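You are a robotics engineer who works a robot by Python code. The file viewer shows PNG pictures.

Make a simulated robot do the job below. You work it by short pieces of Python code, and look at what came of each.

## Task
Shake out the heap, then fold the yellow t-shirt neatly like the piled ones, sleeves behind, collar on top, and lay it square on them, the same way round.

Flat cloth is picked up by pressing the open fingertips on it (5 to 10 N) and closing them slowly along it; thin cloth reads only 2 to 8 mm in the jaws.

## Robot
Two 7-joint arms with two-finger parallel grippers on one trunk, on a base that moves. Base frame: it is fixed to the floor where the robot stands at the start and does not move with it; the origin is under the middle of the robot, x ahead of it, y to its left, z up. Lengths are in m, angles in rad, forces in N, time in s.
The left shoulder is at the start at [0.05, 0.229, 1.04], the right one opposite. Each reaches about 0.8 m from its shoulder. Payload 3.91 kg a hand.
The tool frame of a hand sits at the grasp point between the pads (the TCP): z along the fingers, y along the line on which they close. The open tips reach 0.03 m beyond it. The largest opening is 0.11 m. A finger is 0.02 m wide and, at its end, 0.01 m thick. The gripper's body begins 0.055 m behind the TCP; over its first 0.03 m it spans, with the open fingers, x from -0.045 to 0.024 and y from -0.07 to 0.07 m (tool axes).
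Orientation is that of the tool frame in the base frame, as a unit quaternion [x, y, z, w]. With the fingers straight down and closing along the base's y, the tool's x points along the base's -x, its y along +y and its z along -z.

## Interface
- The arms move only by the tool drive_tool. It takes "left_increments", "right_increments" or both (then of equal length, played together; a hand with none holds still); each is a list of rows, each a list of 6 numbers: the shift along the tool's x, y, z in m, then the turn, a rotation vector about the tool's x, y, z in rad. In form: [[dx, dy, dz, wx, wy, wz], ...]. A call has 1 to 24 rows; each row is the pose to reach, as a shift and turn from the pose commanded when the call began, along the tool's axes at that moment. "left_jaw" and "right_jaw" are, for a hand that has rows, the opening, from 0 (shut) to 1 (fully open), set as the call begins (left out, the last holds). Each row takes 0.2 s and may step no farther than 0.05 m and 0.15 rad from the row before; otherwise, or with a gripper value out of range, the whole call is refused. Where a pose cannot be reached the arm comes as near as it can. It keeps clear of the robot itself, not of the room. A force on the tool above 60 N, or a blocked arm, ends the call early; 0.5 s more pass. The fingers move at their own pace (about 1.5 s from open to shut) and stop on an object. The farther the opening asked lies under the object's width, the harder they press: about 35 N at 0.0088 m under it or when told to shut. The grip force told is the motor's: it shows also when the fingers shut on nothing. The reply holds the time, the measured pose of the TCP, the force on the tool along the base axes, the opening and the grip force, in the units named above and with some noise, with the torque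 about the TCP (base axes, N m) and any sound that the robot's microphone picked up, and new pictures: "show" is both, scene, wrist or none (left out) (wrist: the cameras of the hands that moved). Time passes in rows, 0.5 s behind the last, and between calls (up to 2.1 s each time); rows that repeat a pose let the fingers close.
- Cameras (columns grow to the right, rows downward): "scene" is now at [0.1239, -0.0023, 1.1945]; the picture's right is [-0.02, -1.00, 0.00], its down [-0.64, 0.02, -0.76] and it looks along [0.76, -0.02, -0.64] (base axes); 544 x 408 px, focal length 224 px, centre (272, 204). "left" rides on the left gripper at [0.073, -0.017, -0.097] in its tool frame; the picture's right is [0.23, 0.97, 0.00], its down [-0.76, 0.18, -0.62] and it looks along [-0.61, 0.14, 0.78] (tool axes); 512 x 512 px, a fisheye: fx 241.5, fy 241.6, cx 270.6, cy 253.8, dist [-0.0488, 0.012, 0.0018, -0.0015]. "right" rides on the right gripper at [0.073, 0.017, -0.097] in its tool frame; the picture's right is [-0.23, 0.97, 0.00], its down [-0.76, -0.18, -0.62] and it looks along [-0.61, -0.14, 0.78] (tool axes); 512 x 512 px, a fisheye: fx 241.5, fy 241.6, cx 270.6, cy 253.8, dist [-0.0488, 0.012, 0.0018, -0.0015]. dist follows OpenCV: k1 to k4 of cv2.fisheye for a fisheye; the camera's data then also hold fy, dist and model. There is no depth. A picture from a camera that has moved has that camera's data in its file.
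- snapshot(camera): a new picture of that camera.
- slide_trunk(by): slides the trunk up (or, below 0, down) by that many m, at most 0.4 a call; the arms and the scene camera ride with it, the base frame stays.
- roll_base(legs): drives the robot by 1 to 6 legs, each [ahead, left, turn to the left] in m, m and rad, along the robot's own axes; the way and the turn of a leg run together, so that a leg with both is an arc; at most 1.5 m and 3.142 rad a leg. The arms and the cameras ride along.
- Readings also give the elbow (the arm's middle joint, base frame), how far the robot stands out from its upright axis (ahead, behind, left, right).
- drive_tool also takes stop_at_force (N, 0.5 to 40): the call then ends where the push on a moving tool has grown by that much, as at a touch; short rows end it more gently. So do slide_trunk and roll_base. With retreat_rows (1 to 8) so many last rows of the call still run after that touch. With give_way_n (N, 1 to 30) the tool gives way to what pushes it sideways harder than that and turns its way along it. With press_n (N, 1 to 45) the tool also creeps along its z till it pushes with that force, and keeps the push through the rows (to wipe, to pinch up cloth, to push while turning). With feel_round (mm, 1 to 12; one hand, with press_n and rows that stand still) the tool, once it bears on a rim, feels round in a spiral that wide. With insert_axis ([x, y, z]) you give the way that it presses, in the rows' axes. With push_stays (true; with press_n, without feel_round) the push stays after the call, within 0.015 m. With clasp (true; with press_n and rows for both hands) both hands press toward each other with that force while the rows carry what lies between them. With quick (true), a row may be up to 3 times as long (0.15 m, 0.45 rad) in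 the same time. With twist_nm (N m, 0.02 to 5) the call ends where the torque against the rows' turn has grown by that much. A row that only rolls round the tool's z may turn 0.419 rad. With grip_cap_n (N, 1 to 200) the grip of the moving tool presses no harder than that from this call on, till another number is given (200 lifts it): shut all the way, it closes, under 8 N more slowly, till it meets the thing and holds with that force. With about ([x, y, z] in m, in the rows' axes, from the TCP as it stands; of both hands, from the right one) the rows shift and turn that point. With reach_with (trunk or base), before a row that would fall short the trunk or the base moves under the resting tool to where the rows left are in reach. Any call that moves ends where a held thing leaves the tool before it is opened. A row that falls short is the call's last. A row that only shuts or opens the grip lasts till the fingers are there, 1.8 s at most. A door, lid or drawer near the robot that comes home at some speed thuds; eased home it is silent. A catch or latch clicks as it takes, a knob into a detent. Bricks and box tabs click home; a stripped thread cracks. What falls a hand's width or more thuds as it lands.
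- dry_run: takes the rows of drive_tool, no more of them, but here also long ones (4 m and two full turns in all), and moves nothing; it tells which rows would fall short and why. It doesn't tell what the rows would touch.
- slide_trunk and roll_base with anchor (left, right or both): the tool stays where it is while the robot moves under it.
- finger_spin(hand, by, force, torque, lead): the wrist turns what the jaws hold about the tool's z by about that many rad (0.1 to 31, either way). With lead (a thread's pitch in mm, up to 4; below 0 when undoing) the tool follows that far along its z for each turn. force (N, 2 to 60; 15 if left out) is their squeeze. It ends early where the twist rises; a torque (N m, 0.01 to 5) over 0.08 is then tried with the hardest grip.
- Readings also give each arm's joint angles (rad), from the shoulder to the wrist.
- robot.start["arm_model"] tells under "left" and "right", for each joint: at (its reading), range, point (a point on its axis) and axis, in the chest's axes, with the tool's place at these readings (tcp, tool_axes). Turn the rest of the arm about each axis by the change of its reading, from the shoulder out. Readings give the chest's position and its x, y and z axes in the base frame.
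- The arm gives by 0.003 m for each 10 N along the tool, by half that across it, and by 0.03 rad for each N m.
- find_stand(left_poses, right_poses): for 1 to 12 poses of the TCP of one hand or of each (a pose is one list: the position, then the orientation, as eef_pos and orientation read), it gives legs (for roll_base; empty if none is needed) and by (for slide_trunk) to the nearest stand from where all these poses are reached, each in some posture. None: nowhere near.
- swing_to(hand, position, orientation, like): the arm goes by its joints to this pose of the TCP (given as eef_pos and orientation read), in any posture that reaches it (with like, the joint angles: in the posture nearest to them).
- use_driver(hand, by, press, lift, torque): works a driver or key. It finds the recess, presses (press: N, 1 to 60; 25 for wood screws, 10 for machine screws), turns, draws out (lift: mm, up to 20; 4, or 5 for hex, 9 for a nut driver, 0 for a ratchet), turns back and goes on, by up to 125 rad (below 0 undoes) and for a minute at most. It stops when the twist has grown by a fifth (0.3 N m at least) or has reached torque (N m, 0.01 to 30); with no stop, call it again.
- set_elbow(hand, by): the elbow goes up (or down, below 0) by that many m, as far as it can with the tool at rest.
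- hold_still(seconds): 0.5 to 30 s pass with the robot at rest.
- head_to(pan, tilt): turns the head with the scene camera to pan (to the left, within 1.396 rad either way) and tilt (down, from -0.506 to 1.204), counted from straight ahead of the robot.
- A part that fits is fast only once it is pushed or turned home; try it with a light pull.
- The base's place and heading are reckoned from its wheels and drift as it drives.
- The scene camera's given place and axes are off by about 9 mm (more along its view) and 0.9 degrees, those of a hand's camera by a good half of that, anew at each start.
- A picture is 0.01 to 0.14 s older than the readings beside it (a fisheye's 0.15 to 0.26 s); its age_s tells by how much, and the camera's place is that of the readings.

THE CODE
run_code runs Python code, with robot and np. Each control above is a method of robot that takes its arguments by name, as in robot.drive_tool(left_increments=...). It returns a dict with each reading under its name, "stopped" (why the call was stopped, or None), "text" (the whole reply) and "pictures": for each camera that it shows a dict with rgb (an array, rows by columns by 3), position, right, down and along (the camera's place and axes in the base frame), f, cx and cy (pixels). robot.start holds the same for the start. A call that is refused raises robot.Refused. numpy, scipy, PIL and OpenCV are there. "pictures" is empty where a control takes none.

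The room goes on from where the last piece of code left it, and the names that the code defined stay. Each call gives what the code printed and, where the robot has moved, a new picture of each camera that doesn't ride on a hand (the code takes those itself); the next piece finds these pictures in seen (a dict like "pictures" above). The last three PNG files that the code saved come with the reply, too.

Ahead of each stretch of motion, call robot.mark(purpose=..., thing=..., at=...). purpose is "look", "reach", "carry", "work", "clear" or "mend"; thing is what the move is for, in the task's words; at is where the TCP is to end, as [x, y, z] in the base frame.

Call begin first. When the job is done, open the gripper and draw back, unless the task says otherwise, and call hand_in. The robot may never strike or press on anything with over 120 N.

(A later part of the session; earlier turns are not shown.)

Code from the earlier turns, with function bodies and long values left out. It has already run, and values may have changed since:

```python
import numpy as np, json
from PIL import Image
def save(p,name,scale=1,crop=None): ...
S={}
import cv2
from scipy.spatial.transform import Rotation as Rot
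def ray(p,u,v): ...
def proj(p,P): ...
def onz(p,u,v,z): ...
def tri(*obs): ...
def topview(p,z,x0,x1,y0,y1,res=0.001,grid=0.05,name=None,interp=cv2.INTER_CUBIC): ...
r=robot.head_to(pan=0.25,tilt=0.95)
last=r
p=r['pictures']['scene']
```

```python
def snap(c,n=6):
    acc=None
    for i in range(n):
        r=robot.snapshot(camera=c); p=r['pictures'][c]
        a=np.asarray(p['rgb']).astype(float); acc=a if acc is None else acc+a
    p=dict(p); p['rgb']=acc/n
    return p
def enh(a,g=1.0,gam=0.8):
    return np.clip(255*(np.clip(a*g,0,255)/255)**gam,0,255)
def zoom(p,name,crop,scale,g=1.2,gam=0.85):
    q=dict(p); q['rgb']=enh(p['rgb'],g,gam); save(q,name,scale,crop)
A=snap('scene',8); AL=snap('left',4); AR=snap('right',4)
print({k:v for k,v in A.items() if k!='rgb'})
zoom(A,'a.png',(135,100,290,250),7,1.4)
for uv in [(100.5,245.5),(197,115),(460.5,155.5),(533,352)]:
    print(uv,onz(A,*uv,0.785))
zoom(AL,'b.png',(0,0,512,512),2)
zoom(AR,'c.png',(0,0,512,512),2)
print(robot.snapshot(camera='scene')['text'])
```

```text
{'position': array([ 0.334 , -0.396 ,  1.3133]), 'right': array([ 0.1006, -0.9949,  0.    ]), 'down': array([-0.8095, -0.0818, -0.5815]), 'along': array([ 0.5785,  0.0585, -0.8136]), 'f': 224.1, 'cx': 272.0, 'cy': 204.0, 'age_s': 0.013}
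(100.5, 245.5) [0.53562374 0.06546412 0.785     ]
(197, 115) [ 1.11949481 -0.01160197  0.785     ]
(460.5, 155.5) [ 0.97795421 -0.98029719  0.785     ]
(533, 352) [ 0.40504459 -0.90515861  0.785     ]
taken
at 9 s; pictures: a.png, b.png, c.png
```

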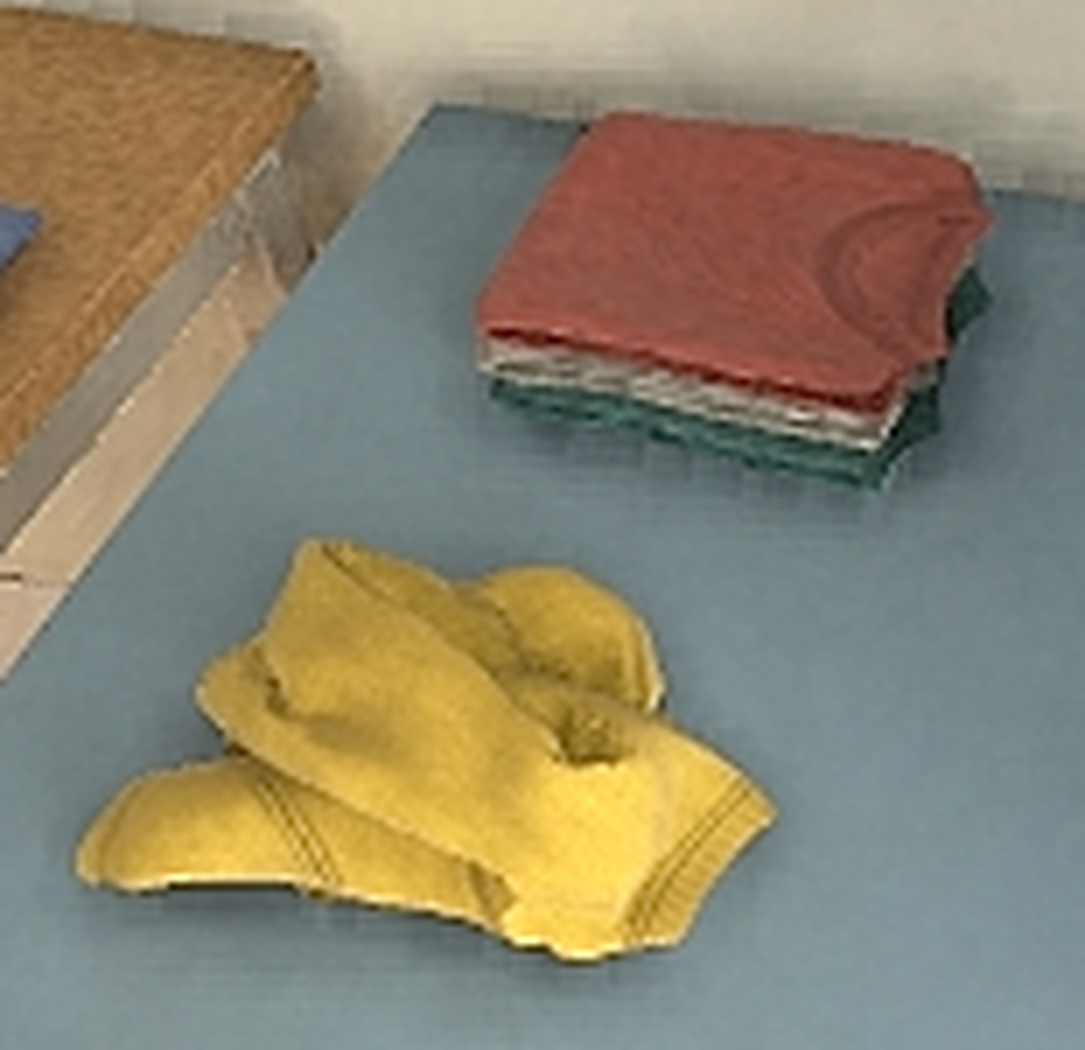

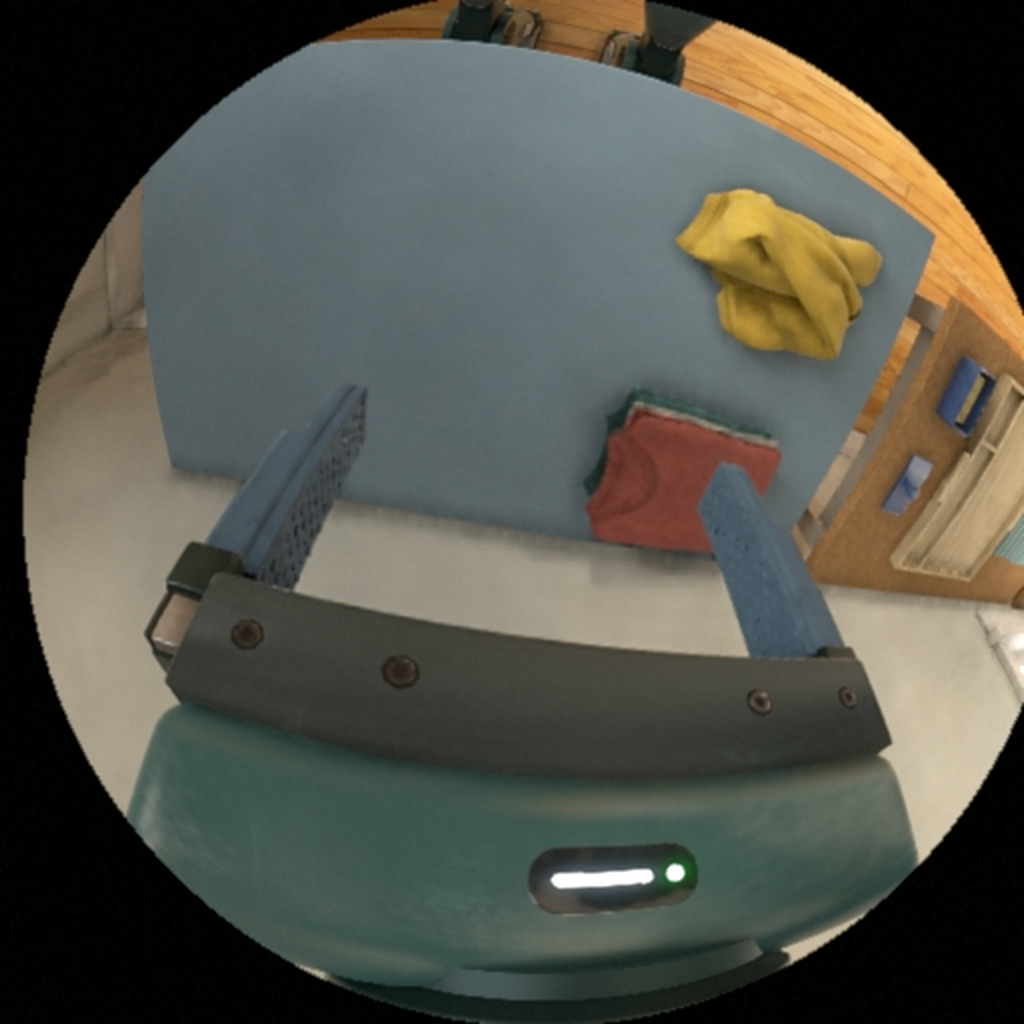

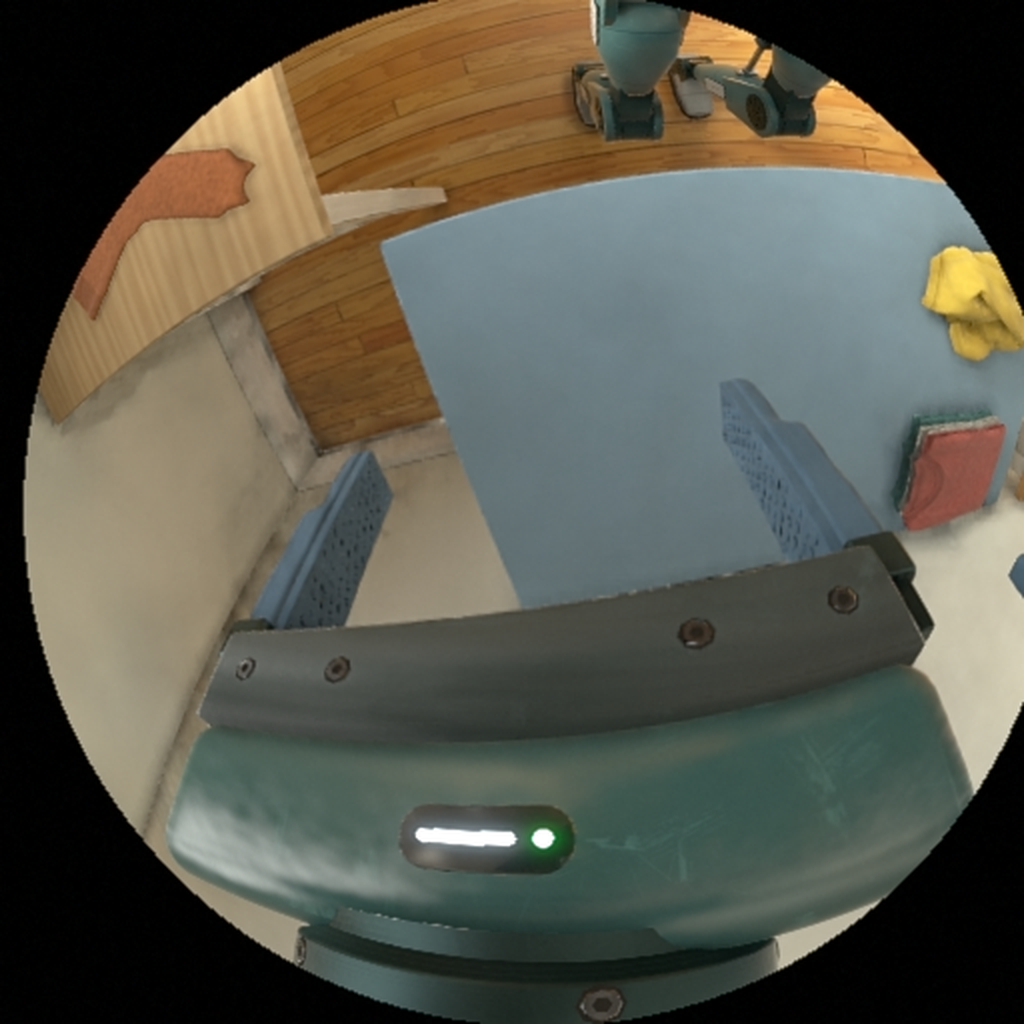

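```python
TO=np.array([0.470,-0.420,0.]); TYAW=-0.135
RT=Rot.from_euler('z',TYAW).as_matrix()
def b2t(P): return (np.asarray(P,float)-TO)@RT
def t2b(P): return np.asarray(P,float)@RT.T+TO
def camT(p):
    q=dict(p); q['position']=b2t(p['position'])
    for k in('right','down','along'): q[k]=np.asarray(p[k])@RT
    return q
def snapT(c,n=5): return camT(snap(c,n))
A,AL,AR=camT(A),camT(AL),camT(AR)
S0={k:camT(v) for k,v in S.items()}
def tv(p,z,x0,x1,y0,y1,res,name=None,g=1.25,grid=0.05):
    q=dict(p); q['rgb']=enh(p['rgb'],g,0.85)
    return topview(q,z,x0,x1,y0,y1,res=res,grid=grid,name=name)
tv(A,0.80,-0.02,0.62,0.05,0.52,0.0006,'a.png',1.4)
tv(AL,0.80,-0.02,0.62,0.05,0.52,0.0006,'b.png',1.1)
tv(AR,0.80,-0.02,0.62,0.05,0.52,0.0006,'c.png',1.0)
print('FL',tri((A,100.5,245.5),(AL,467.5,118)))
print('BR',tri((A,460.5,155.5),(AL,86,233.5)))
print('FR',tri((A,533,352),(AR,191,121.5)))
```

```text
FL (array([0.00446254, 0.50726931, 0.76784999]), [0.0012, 0.0012])
BR (array([ 0.61240409, -0.5101403 ,  0.76042977]), [0.0003, 0.0003])
FR (array([ 0.01097913, -0.49518852,  0.77480991]), [0.0082, 0.0082])
at 9 s; pictures: a.png, b.png, c.png
```

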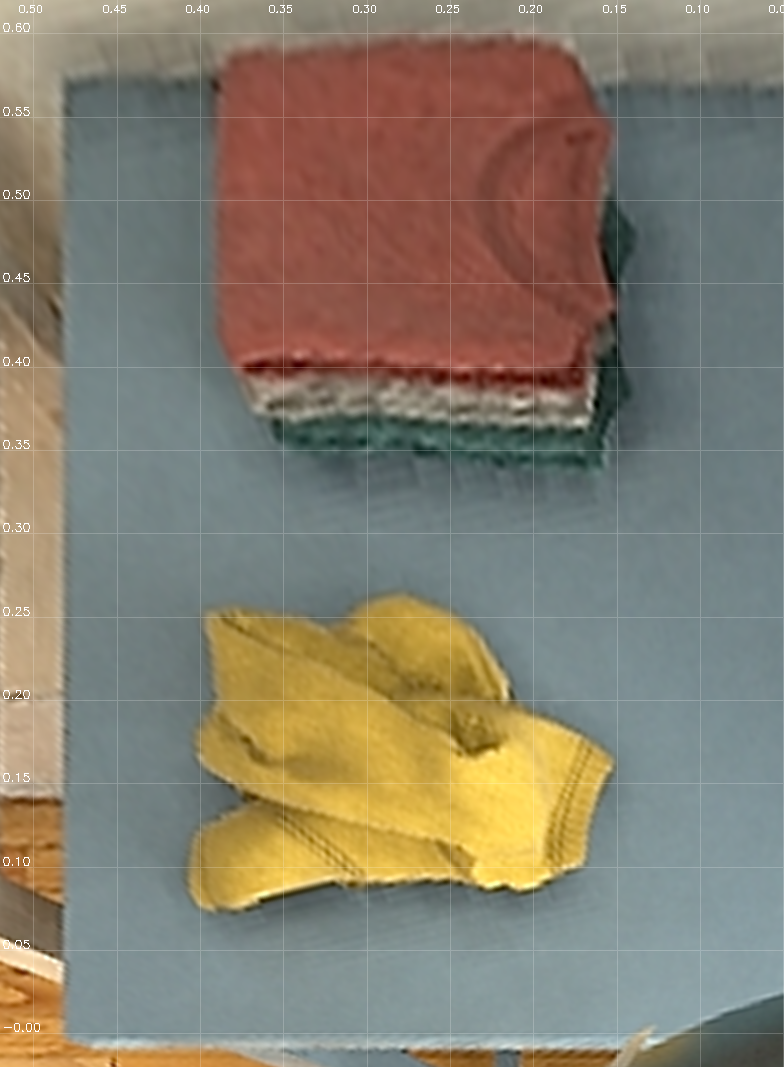

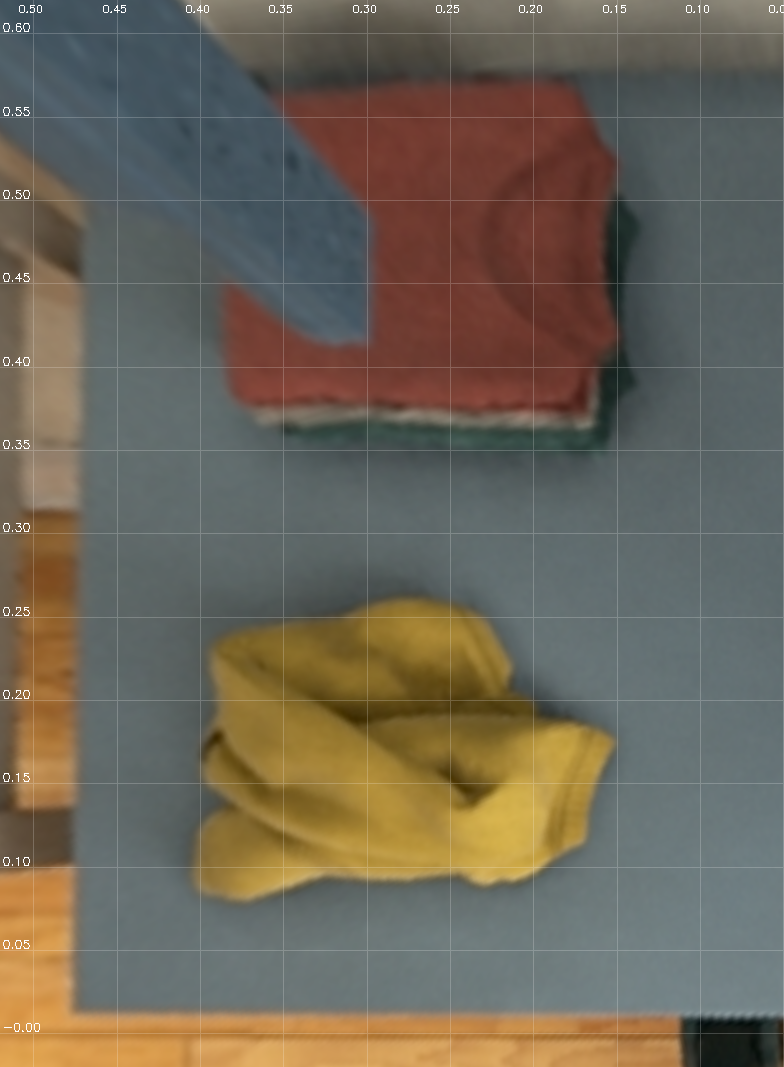

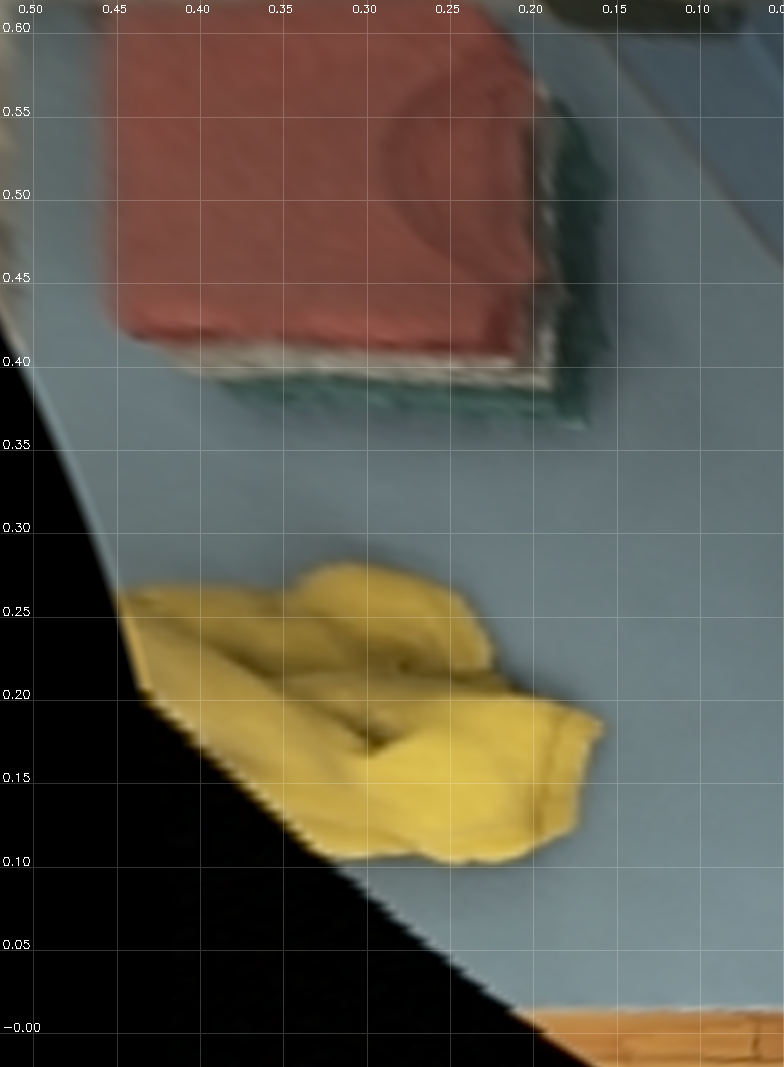

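```python
from scipy.spatial.transform import Slerp
from scipy.interpolate import CubicSpline, PchipInterpolator
R0=np.array([[-1,0,0],[0,1,0],[0,0,-1.]])
def ori(yaw=0,pitch=0,roll=0):
    # degrees. yaw about Z; pitch>0: fingers lean to point ahead (+X); roll>0: fingers lean to point left (+Y)
    return (Rot.from_euler('y',-pitch,degrees=True)*Rot.from_euler('x',roll,degrees=True)*Rot.from_euler('z',yaw,degrees=True)).as_matrix()@R0
def pose(h,r=None):
    r=r or last
    return b2t(r[h+'_eef_pos']), RT.T@Rot.from_quat(r[h+'_orientation']).as_matrix()
def status(r=None):
    r=r or last
    print('t',r['clock'],'stopped',r['stopped'],'chest z',r['chest position'][2])
    for h in('left','right'):
        P,R=pose(h,r)
        print(' ',h,P.round(4),'z',R[:,2].round(2),'y',R[:,1].round(2),'F',(np.array(r[h+'_force'])@RT).round(1),'w',r[h+'_width'],'g',r[h+'_gripper_force'],'elb',b2t(r[h+'_elbow']).round(2),'q',r[h+'_joint angles'])
    for l in r['text'].split('\n'):
        if not l.startswith(('left_','right_','clock','trunk tr','robot x','stands','chest','head')): print('  >',l)
def torows(h,poses):
    P0,Rr=pose(h)
    return [list(map(float,np.r_[Rr.T@(P-P0),Rot.from_matrix(Rr.T@R).as_rotvec()])) for P,R in poses]
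def plan(way,step=0.04,rstep=0.13,n=None,ease=True,start=None):
    # way: dict hand -> list of (P,R or None); all lists of equal length. smooth path through them
    W={}
    for h,l in way.items():
        P,R=(start[h] if start else pose(h)); Ps=[P];Rs=[R]
        for a,b in l:
            Ps.append(np.array(a,float)); Rs.append(Rs[-1] if b is None else b)
        W[h]=(np.array(Ps),Rot.from_matrix(np.array(Rs)))
    m=len(next(iter(W.values()))[0]); seg=np.zeros(m-1)+1e-3
    for h,(Ps,Rs) in W.items():
        seg=np.maximum(seg,np.linalg.norm(np.diff(Ps,axis=0),axis=1)/step)
        seg=np.maximum(seg,(Rs[:-1].inv()*Rs[1:]).magnitude()/rstep)
    T=np.r_[0,np.cumsum(seg)]
    k=n or max(1,int(np.ceil(T[-1])))
    while True:
        u=np.arange(1,k+1)/k
        if ease and k>3:
            v=np.minimum(1,np.minimum(np.arange(1,k+1),np.arange(k,0,-1))/2.0); u=np.cumsum(v)/v.sum()
        t=np.clip(u*T[-1],0,T[-1]); out={}; ok=True
        for h,(Ps,Rs) in W.items():
            Q=PchipInterpolator(T,Ps)(t); RR=Slerp(T,Rs)(t)
            out[h]=list(zip(Q,RR.as_matrix()))
            d=np.linalg.norm(np.diff(np.vstack([Ps[0],Q]),axis=0),axis=1).max()
            al=Rot.concatenate([Rs[0],RR]); a=(al[:-1].inv()*al[1:]).magnitude().max()
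            if d>min(step*1.15,0.049) or a>min(rstep*1.1,0.147): ok=False
        if ok: return out
        k+=1
def run(out,jaw={},**kw):
    global last
    n=len(next(iter(out.values()))); nch=int(np.ceil(n/24)); sz=int(np.ceil(n/nch))
    for i in range(0,n,sz):
        a={h+'_increments':torows(h,l[i:i+sz]) for h,l in out.items()}
        if i==0:
            for h,j in jaw.items(): a[h+'_jaw']=float(j)
        last=robot.drive_tool(**a,**kw)
        if last['stopped']: break
    return last
def dry(out):
    n=len(next(iter(out.values()))); idx=np.unique(np.linspace(0,n-1,min(n,24)).round().astype(int))
    r=robot.dry_run(**{h+'_increments':torows(h,[l[i] for i in idx]) for h,l in out.items()})
    print('dry(%d rows):'%n,r['text'])
    return r
def mark(purpose,thing,P): robot.mark(purpose=purpose,thing=thing,at=[float(v) for v in t2b(P).round(3)])
status()
o=plan({'left':[((0.18,0.32,0.95),ori(0))],'right':[((0.19,0.07,0.95),ori(0))]})
dry(o);
```

```text
t 9.4 stopped None chest z 1.181
  left [0.2357 0.0244 1.1865] z [-0.    0.01 -1.  ] y [0.01 1.   0.01] F [ 0.1  0.1 -0.1] w 0.11 g 0.1 elb [0.07 0.27 1.33] q [2.084, 0.258, -1.709, 1.306, -1.091, 1.709, -2.094]
  right [ 0.0812 -0.3345  1.2027] z [ 0.01  0.01 -1.  ] y [0.02 1.   0.01] F [-0.5 -0.2  0. ] w 0.11 g 0.0 elb [-0.17 -0.5   1.36] q [-0.07, 2.145, 0.503, 2.009, -0.878, 1.639, -2.503]
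dry(13 rows): right hand would fall short: row 8, 9, 10, 11, 12, 13 (row 8: joint 1, 2 at its end (1 is at the shoulder); short by 0.038 m and 0.0 rad; another posture of the arm reaches the last pose; with reach_with the robot looks for a place from which the rows are in reach)
at 9 s; pictures: scene
```

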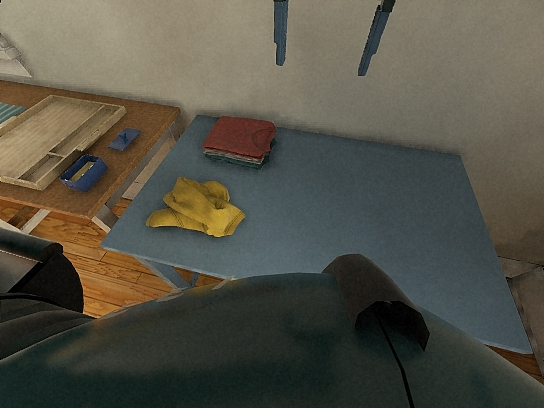

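```python
from scipy.optimize import least_squares
AM=robot.start['arm_model']
def fk(h,q,full=False):
    m=AM[h]; R=np.eye(3); t=np.zeros(3); pts=[]
    for i in range(7):
        ax=np.array(m['axis'][i]); ax=ax/np.linalg.norm(ax); pt=np.array(m['point'][i])
        pts.append(R@pt+t)
        Ri=Rot.from_rotvec(ax*(q[i]-m['at'][i])).as_matrix()
        t=t+R@(pt-Ri@pt); R=R@Ri
    P=R@np.array(m['tcp'])+t; Rt=R@np.array(m['tool_axes']).T
    return (P,Rt,np.array(pts)) if full else (P,Rt)
def chest(r=None):
    r=r or last
    return b2t(r['chest position']), RT.T@np.array(r['chest axes'])
def fkT(h,q,ch=None):
    C,Rc=ch or chest(); P,R,pts=fk(h,q,True); return C+Rc@P,Rc@R,C+pts@Rc.T
for h in('left','right'):
    P,R,pts=fkT(h,last[h+'_joint angles']); print(h,P.round(3),pose(h)[0].round(3),np.abs(R-pose(h)[1]).max().round(3)); print(pts.round(3))
def ik(h,P,R,q0,ch=None,w=0.01):
    lo,hi=np.array(AM[h]['range']).T; q0=np.clip(q0,lo+0.03,hi-0.03)
    def f(q):
        p,r,_=fkT(h,q,ch); return np.r_[(p-P)*5,Rot.from_matrix(r@R.T).as_rotvec(),w*(q-q0)]
    s=least_squares(f,q0,bounds=(lo+0.02,hi-0.02)); return s.x,np.linalg.norm(s.fun[:6])
rng=np.random.default_rng(0)
for h,P in(('right',(0.19,0.07,0.95)),('right',(0.2,-0.25,0.85)),('left',(0.18,0.32,0.95))):
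    lo,hi=np.array(AM[h]['range']).T; print(h,P); L=[]
    for i in range(25):
        q,e=ik(h,np.array(P),ori(0),rng.uniform(lo,hi),w=0.002)
        if e<0.003: L.append((q,fkT(h,q)[2][3]))
    for q,e in sorted(L,key=lambda a:a[0][0]): print('  ',q.round(2),e.round(2))
```

```text
left [0.204 0.162 1.186] [0.236 0.024 1.186] 0.291
[[-0.243  0.159  1.181]
 [-0.261  0.221  1.181]
 [-0.192  0.266  1.225]
 [-0.021  0.353  1.328]
 [ 0.059  0.301  1.35 ]
 [ 0.205  0.161  1.376]
 [ 0.205  0.162  1.321]]
right [ 0.16  -0.226  1.203] [ 0.081 -0.335  1.203] 0.293
[[-0.151 -0.157  1.181]
 [-0.133 -0.219  1.181]
 [-0.108 -0.293  1.231]
 [-0.034 -0.455  1.356]
 [ 0.036 -0.389  1.376]
 [ 0.159 -0.228  1.393]
 [ 0.16  -0.227  1.338]]
right (0.19, 0.07, 0.95)
   [ 1.01  0.25 -1.    1.69  1.03 -1.99  1.44] [ 0.14 -0.2   1.03]
   [ 1.01  0.25 -1.    1.69  1.03 -1.99  1.44] [ 0.14 -0.2   1.03]
   [ 1.01  0.25 -1.    1.69  1.03 -1.99  1.44] [ 0.14 -0.2   1.03]
   [ 1.01  0.25 -1.    1.69  1.03 -1.99  1.44] [ 0.14 -0.2   1.03]
   [ 1.14  0.32 -1.17  1.69  1.18 -1.85  1.51] [ 0.15 -0.22  1.06]
   [ 1.15  0.32 -1.18  1.69  1.19 -1.85  1.51] [ 0.16 -0.22  1.07]
   [ 1.35  0.37 -1.43  1.69 -1.77  1.65 -1.57] [ 0.17 -0.23  1.12]
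   [ 1.48  0.38 -1.59  1.69 -1.66  1.53 -1.55] [ 0.18 -0.23  1.15]
   [ 1.79  0.32 -1.97  1.69 -1.39  1.22 -1.57] [ 0.17 -0.21  1.24]
   [ 1.91  0.26 -2.13  1.69  1.88 -1.09  1.54] [ 0.16 -0.2   1.27]
   [ 2.21 -0.03 -2.55  1.69  2.43 -0.74  1.25] [ 0.11 -0.13  1.35]
right (0.2, -0.25, 0.85)
   [-1.13  1.99  0.53  2.    1.46 -0.92  1.08] [ 0.07 -0.45  1.22]
   [-1.02  2.11  0.35  2.   -1.61  0.79 -2.05] [ 0.08 -0.43  1.25]
   [-1.01  2.13  0.32  2.    1.55 -0.77  1.09] [ 0.09 -0.43  1.26]
   [-0.92  2.55 -0.04  2.    1.94 -0.34  0.95] [ 0.12 -0.33  1.32]
   [-0.92  2.46  0.03  2.   -1.33  0.43 -2.12] [ 0.12 -0.35  1.31]
   [ 0.24  1.11 -0.47  2.   -2.05  1.59 -2.27] [-0.01 -0.47  1.04]
   [ 0.69  1.29 -1.05  2.    1.23 -1.36  0.97] [ 0.02 -0.48  1.11]
   [ 1.19  1.32 -1.63  2.    1.3  -1.23  1.01] [ 0.03 -0.48  1.14]
   [ 1.21  1.32 -1.65  2.    1.3  -1.23  1.01] [ 0.03 -0.48  1.15]
   [ 1.4   1.31 -1.86  2.    1.33 -1.18  1.02] [ 0.04 -0.48  1.16]
   [ 1.81 -0.38  2.35  2.   -1.5  -0.85 -1.27] [ 0.11 -0.04  1.24]
   [ 1.81 -0.38  2.35  2.    1.64  0.85  1.87] [ 0.11 -0.04  1.24]
   [ 1.94 -0.24  2.52  2.    1.53  0.66  1.87] [ 0.13 -0.08  1.28]
   [ 1.96  1.18 -2.54  2.   -1.7   0.96 -2.07] [ 0.07 -0.45  1.21]
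   [ 1.96  1.18 -2.55  2.    1.44 -0.96  1.07] [ 0.07 -0.45  1.22]
   [ 1.96 -0.21  2.55  2.    1.5   0.63  1.87] [ 0.13 -0.09  1.28]
   [ 1.96 -0.21  2.55  2.    1.5   0.63  1.87] [ 0.13 -0.09  1.28]
   [ 1.96 -0.21  2.55  2.    1.5   0.63  1.87] [ 0.13 -0.09  1.28]
left (0.18, 0.32, 0.95)
   [ 0.93  0.52 -0.74  1.6   0.99 -1.99  0.44] [-0.08  0.42  1.03]
   [ 0.93  0.52 -0.74  1.6   0.99 -1.99  0.44] [-0.08  0.42  1.03]
   [ 0.93  0.52 -0.74  1.6   0.99 -1.99  0.44] [-0.08  0.42  1.03]
   [ 1.66  0.71 -1.82  1.6   1.63 -1.37  0.6 ] [-0.07  0.47  1.2 ]
   [ 1.67  0.7  -1.84  1.6  -1.5   1.36 -2.54] [-0.07  0.47  1.2 ]
   [ 1.79  0.67 -2.02  1.6   1.75 -1.26  0.58] [-0.07  0.46  1.23]
   [ 2.11  0.43 -2.55  1.6  -0.98  0.92 -2.71] [-0.05  0.41  1.31]
at 9 s; pictures: none, as the robot has not moved
```

```python
def chest(r=None):
    r=r or last
    return b2t(r['chest position']), RT.T@np.array(r['chest axes']).T
for h in('left','right'):
    P,R,pts=fkT(h,last[h+'_joint angles']); print(h,P.round(3),pose(h)[0].round(3),np.abs(R-pose(h)[1]).max().round(3))
def swing(h,P,R,like=None):
    global last
    kw={} if like is None else {'like':[float(v) for v in like]}
    last=robot.swing_to(hand=h,position=[float(v) for v in t2b(P)],orientation=[float(v) for v in Rot.from_matrix(RT@R).as_quat()],**kw)
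    return last
Pr=np.array((0.19,0.04,0.96))
q,e=ik('right',Pr,ori(0),np.array([1.6,0.35,-1.6,1.6,-1.5,1.5,-1.6])); print(q.round(2),e)
qa=np.array(last['right_joint angles'])
for s in np.linspace(0,1,6): print(fkT('right',qa+(q-qa)*s)[0].round(3), fkT('right',qa+(q-qa)*s)[2][3].round(2))
mark('reach','the yellow t-shirt heap',(0.18,0.32,0.95))
run(plan({'left':[((0.18,0.32,0.95),ori(0))]}),jaw={'left':0.7})
status()
AL=snapT('left')
zoom(AL,'a.png',(60,20,460,330),3,1.0)
tv(AL,0.80,0.03,0.32,0.10,0.46,0.0003,'b.png',1.1)
```

```text
left [0.235 0.024 1.186] [0.236 0.024 1.186] 0.003
right [ 0.081 -0.334  1.203] [ 0.081 -0.335  1.203] 0.002
[ 1.56  0.07 -1.66  1.46 -1.57  1.48 -1.77] 5.188620900369737e-05
[ 0.081 -0.334  1.203] [-0.17 -0.5   1.36]
[ 0.103 -0.406  1.139] [-0.2  -0.55  1.24]
[ 0.152 -0.362  1.045] [-0.14 -0.54  1.12]
[ 0.2   -0.219  0.99 ] [-0.03 -0.48  1.07]
[ 0.202 -0.058  0.974] [ 0.07 -0.37  1.09]
[0.19 0.04 0.96] [ 0.11 -0.25  1.18]
t 11.9 stopped None chest z 1.18
  left [0.1795 0.3199 0.9496] z [-0.01 -0.   -1.  ] y [ 0.01  1.   -0.  ] F [ 0.2  0.1 -0.1] w 0.077 g 0.1 elb [-0.06  0.49  1.21] q [1.824, 1.18, -2.009, 1.892, -1.538, 1.351, -2.447]
  right [ 0.0813 -0.3345  1.2026] z [ 0.01  0.01 -1.  ] y [0.02 1.   0.01] F [ 0.1 -0.2 -0.3] w 0.11 g 0.1 elb [-0.17 -0.5   1.35] q [-0.07, 2.147, 0.504, 2.007, -0.876, 1.641, -2.503]
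  > left joints allow a turn about the tool's z of: [0.524, -5.411]
at 12 s; pictures: scene, a.png, b.png
```

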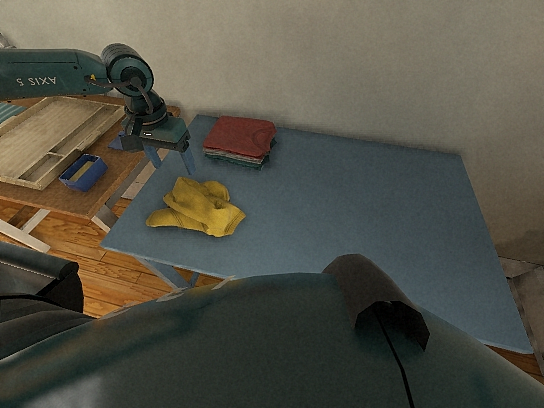

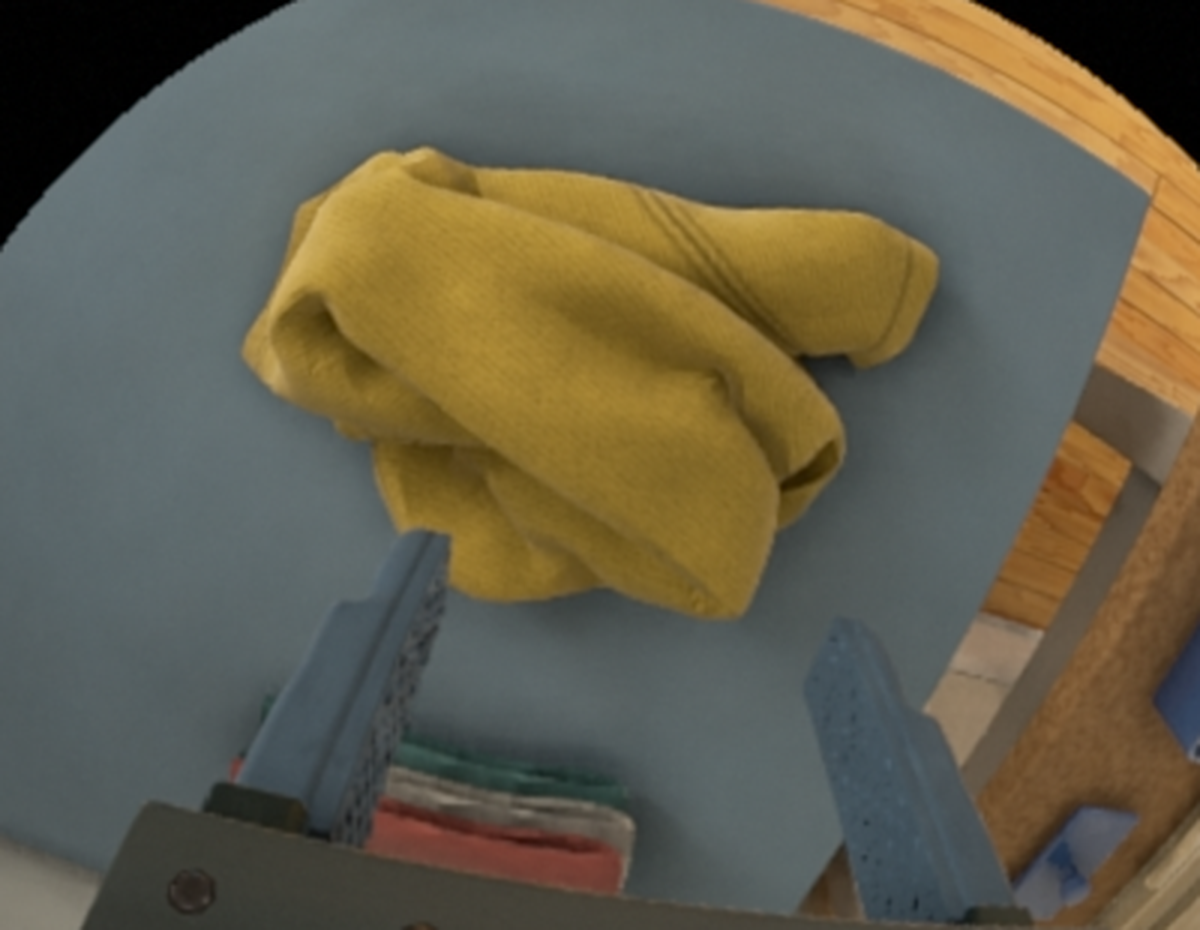

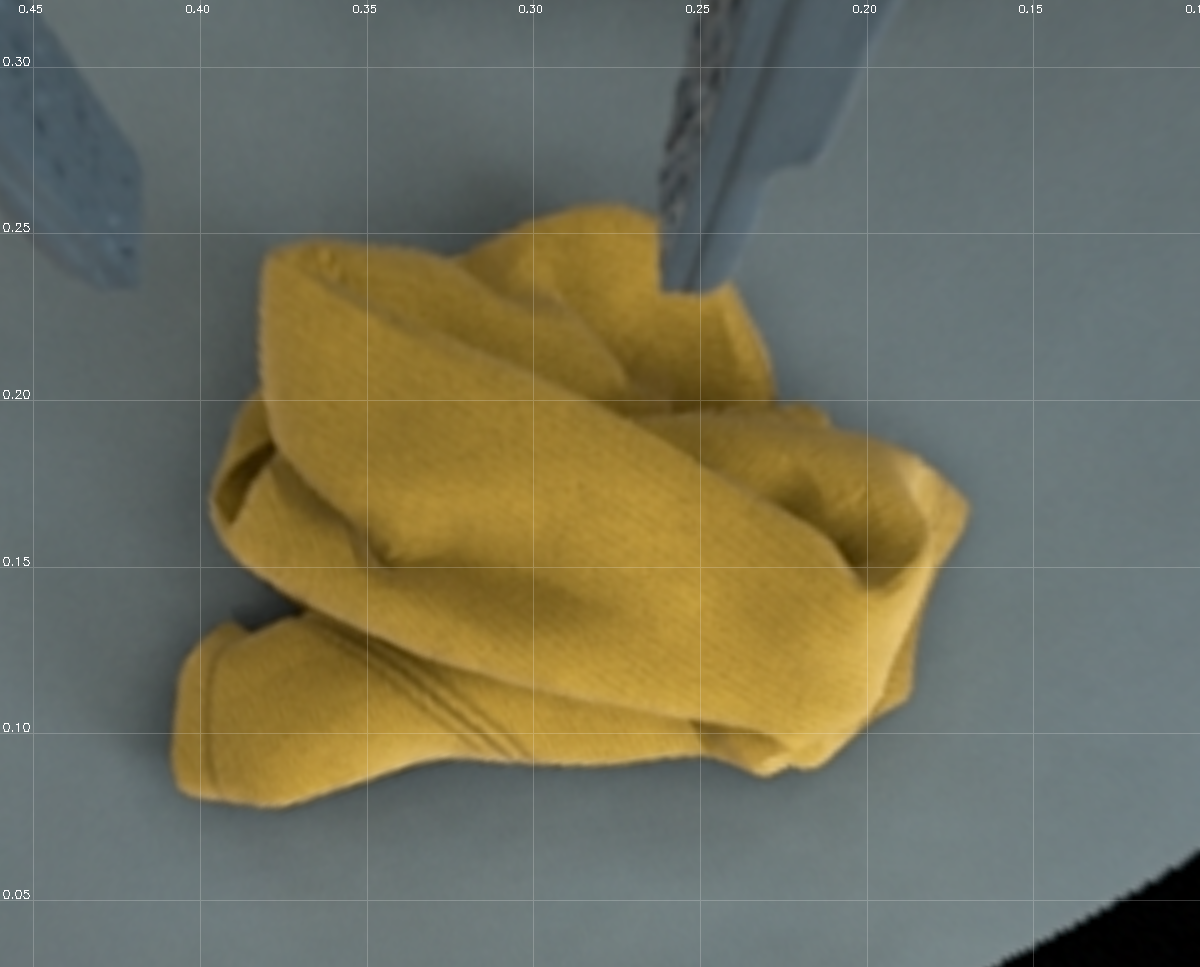

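```python
Pr=np.array((0.18,0.07,0.93))
q,e=ik('right',Pr,ori(0),np.array([1.6,0.2,-1.7,1.5,-1.5,1.5,-1.7])); print(q.round(2),e)
mark('reach','the yellow t-shirt heap',Pr)
swing('right',Pr,ori(0),q); status()
AR=snapT('right')
zoom(AR,'a.png',(150,20,512,330),3,1.0)
tv(AR,0.79,0.03,0.32,0.10,0.46,0.0003,'b.png',1.0)
A=snapT('scene')
```

```text
[ 1.54 -0.02 -1.72  1.39 -1.58  1.41 -1.74] 3.198167961877461e-05
Traceback (most recent call last):
  File "code11", line 5, in <module>
    swing('right',Pr,ori(0),q); status()
    ~~~~~^^^^^^^^^^^^^^^^^^^^^
  File "code10", line 10, in swing
    last=robot.swing_to(hand=h,position=[float(v) for v in t2b(P)],orientation=[float(v) for v in Rot.from_matrix(RT@R).as_quat()],**kw)
Refused: it found no way there; nothing moved
at 12 s; pictures: scene
```

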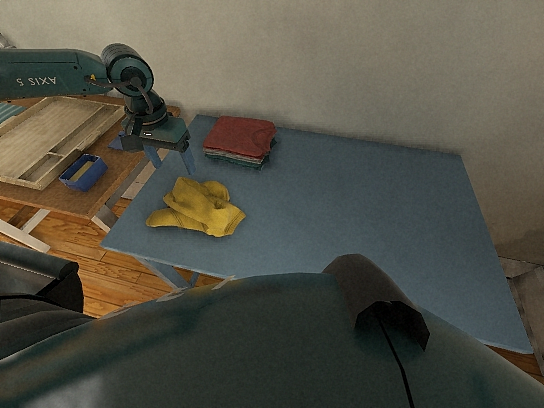

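```python
done=False
for Pr in [(0.19,0.02,0.96),(0.19,-0.05,0.97),(0.18,-0.12,1.0)]:
    Pr=np.array(Pr)
    q,e=ik('right',Pr,ori(0),np.array([1.4,0.5,-1.5,1.6,-1.5,1.5,-1.8])); print(Pr,q.round(2),e)
    mark('reach','the yellow t-shirt heap',Pr)
    try:
        swing('right',Pr,ori(0),q); done=True; break
    except robot.Refused as ex: print(ex)
status()
AR=snapT('right')
zoom(AR,'a.png',(150,20,512,330),3,1.0)
tv(AR,0.79,0.03,0.32,0.10,0.46,0.0003,'b.png',1.0)
A=snapT('scene')
```

```text
[0.19 0.02 0.96] [ 1.5   0.14 -1.58  1.52 -1.64  1.55 -1.77] 4.4901016487790336e-05
it found no way there; nothing moved
[ 0.19 -0.05  0.97] [ 1.51  0.36 -1.56  1.7  -1.63  1.57 -1.82] 2.1814473524045985e-05
it found no way there; nothing moved
[ 0.18 -0.12  1.  ] [ 1.54  0.58 -1.51  1.86 -1.58  1.62 -1.88] 3.2565004139984366e-05
t 15.7 stopped None chest z 1.1824
  left [0.1792 0.3196 0.9494] z [-0.01 -0.   -1.  ] y [ 0.  1. -0.] F [0.3 0.  0. ] w 0.077 g 0.0 elb [-0.06  0.49  1.21] q [1.82, 1.178, -2.012, 1.892, -1.543, 1.346, -2.443]
  right [ 0.18   -0.1197  1.    ] z [ 0.  0. -1.] y [-0.  1.  0.] F [ 0.  -0.2 -0.1] w 0.11 g 0.0 elb [ 0.07 -0.4   1.17] q [1.52, 0.579, -1.485, 1.857, -1.593, 1.637, -1.881]
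at 16 s; pictures: scene, a.png, b.png
```

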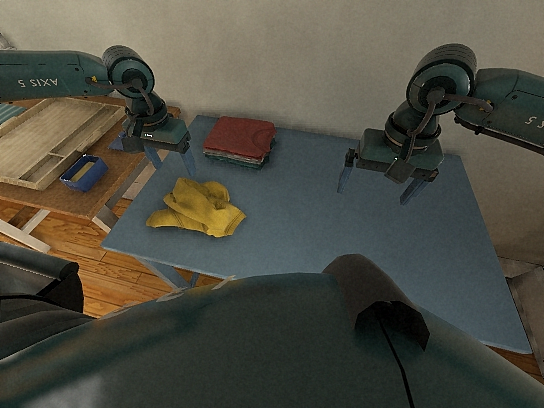

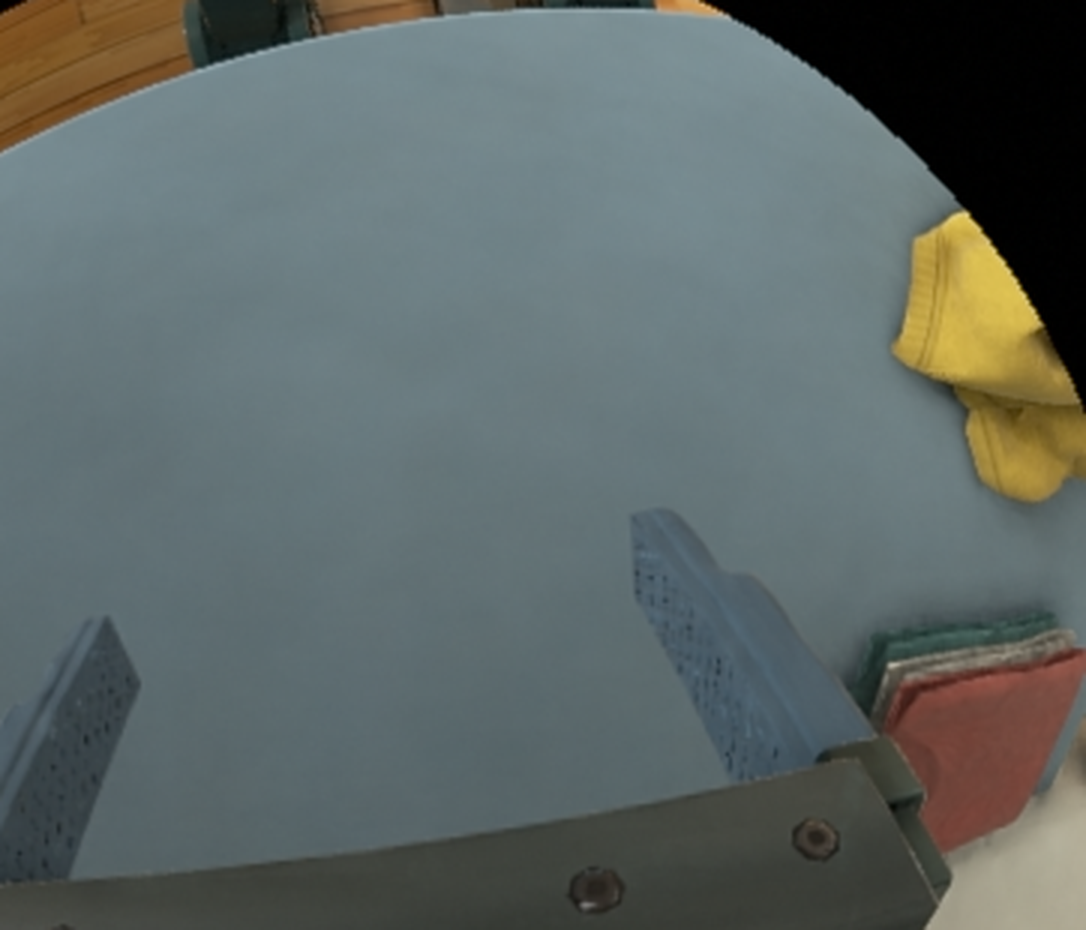

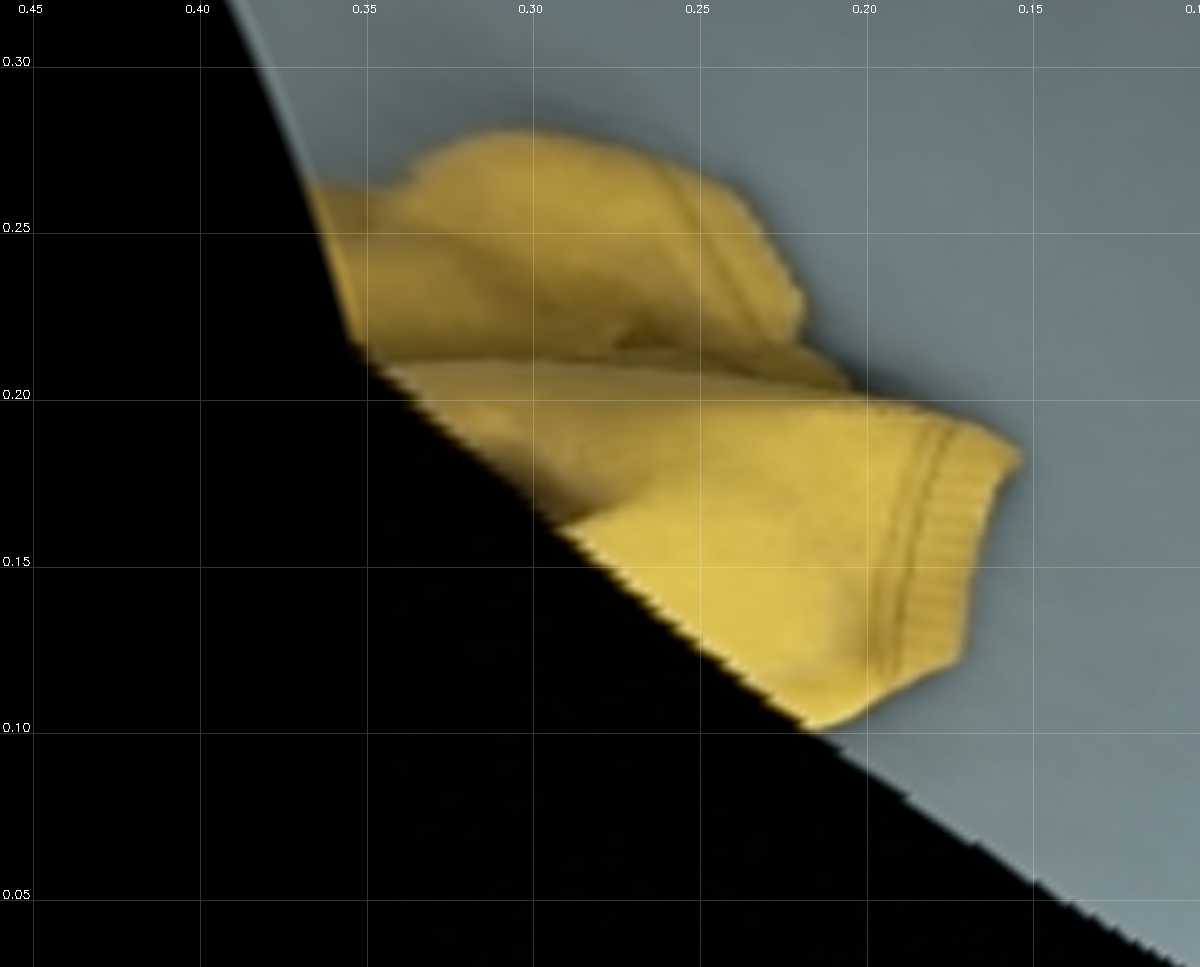

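```python
AL1=AL; AR1=AR; A1=A
print(tri((AL,273.3,82.7),(A,182.1,227.0)))
print(tri((AL,60+243/3,20+350/3),(AR,150+893/3,20+350/3),(A,135+777/7,100.6+818/7)))
P=(0.103,0.315,0.865)
o=plan({'left':[(P,ori(90))]}); dry(o)
mark('reach','the shoulder of the yellow t-shirt',(0.10,0.315,0.81))
run(o,jaw={'left':0.45}); status()
AL=snapT('left')
zoom(AL,'a.png',(0,0,512,400),2.4,1.0)
tv(AL,0.80,0.0,0.25,0.15,0.46,0.0003,'b.png',1.1);
```

```text
(array([0.09224567, 0.30370208, 0.80000062]), [0.0001, 0.0001])
(array([0.17734494, 0.15867842, 0.7793907 ]), [0.0048, 0.01, 0.0057])
dry(13 rows): every row is in reach
t 18.8 stopped None chest z 1.178
  left [0.1034 0.3151 0.8649] z [ 0.  0. -1.] y [-1. -0. -0.] F [ 0.4 -0.  -0.4] w 0.0501 g 0.0 elb [-0.09  0.51  1.18] q [1.665, 1.309, -2.121, 2.114, -1.801, 1.166, -0.714]
  right [ 0.18   -0.1197  1.0001] z [-0.  0. -1.] y [-0.  1.  0.] F [ 0.3 -0.2 -0.4] w 0.11 g 0.0 elb [ 0.07 -0.4   1.17] q [1.538, 0.581, -1.491, 1.857, -1.58, 1.637, -1.881]
  > left joints allow a turn about the tool's z of: [2.269, -3.665]
at 19 s; pictures: scene, a.png, b.png
```

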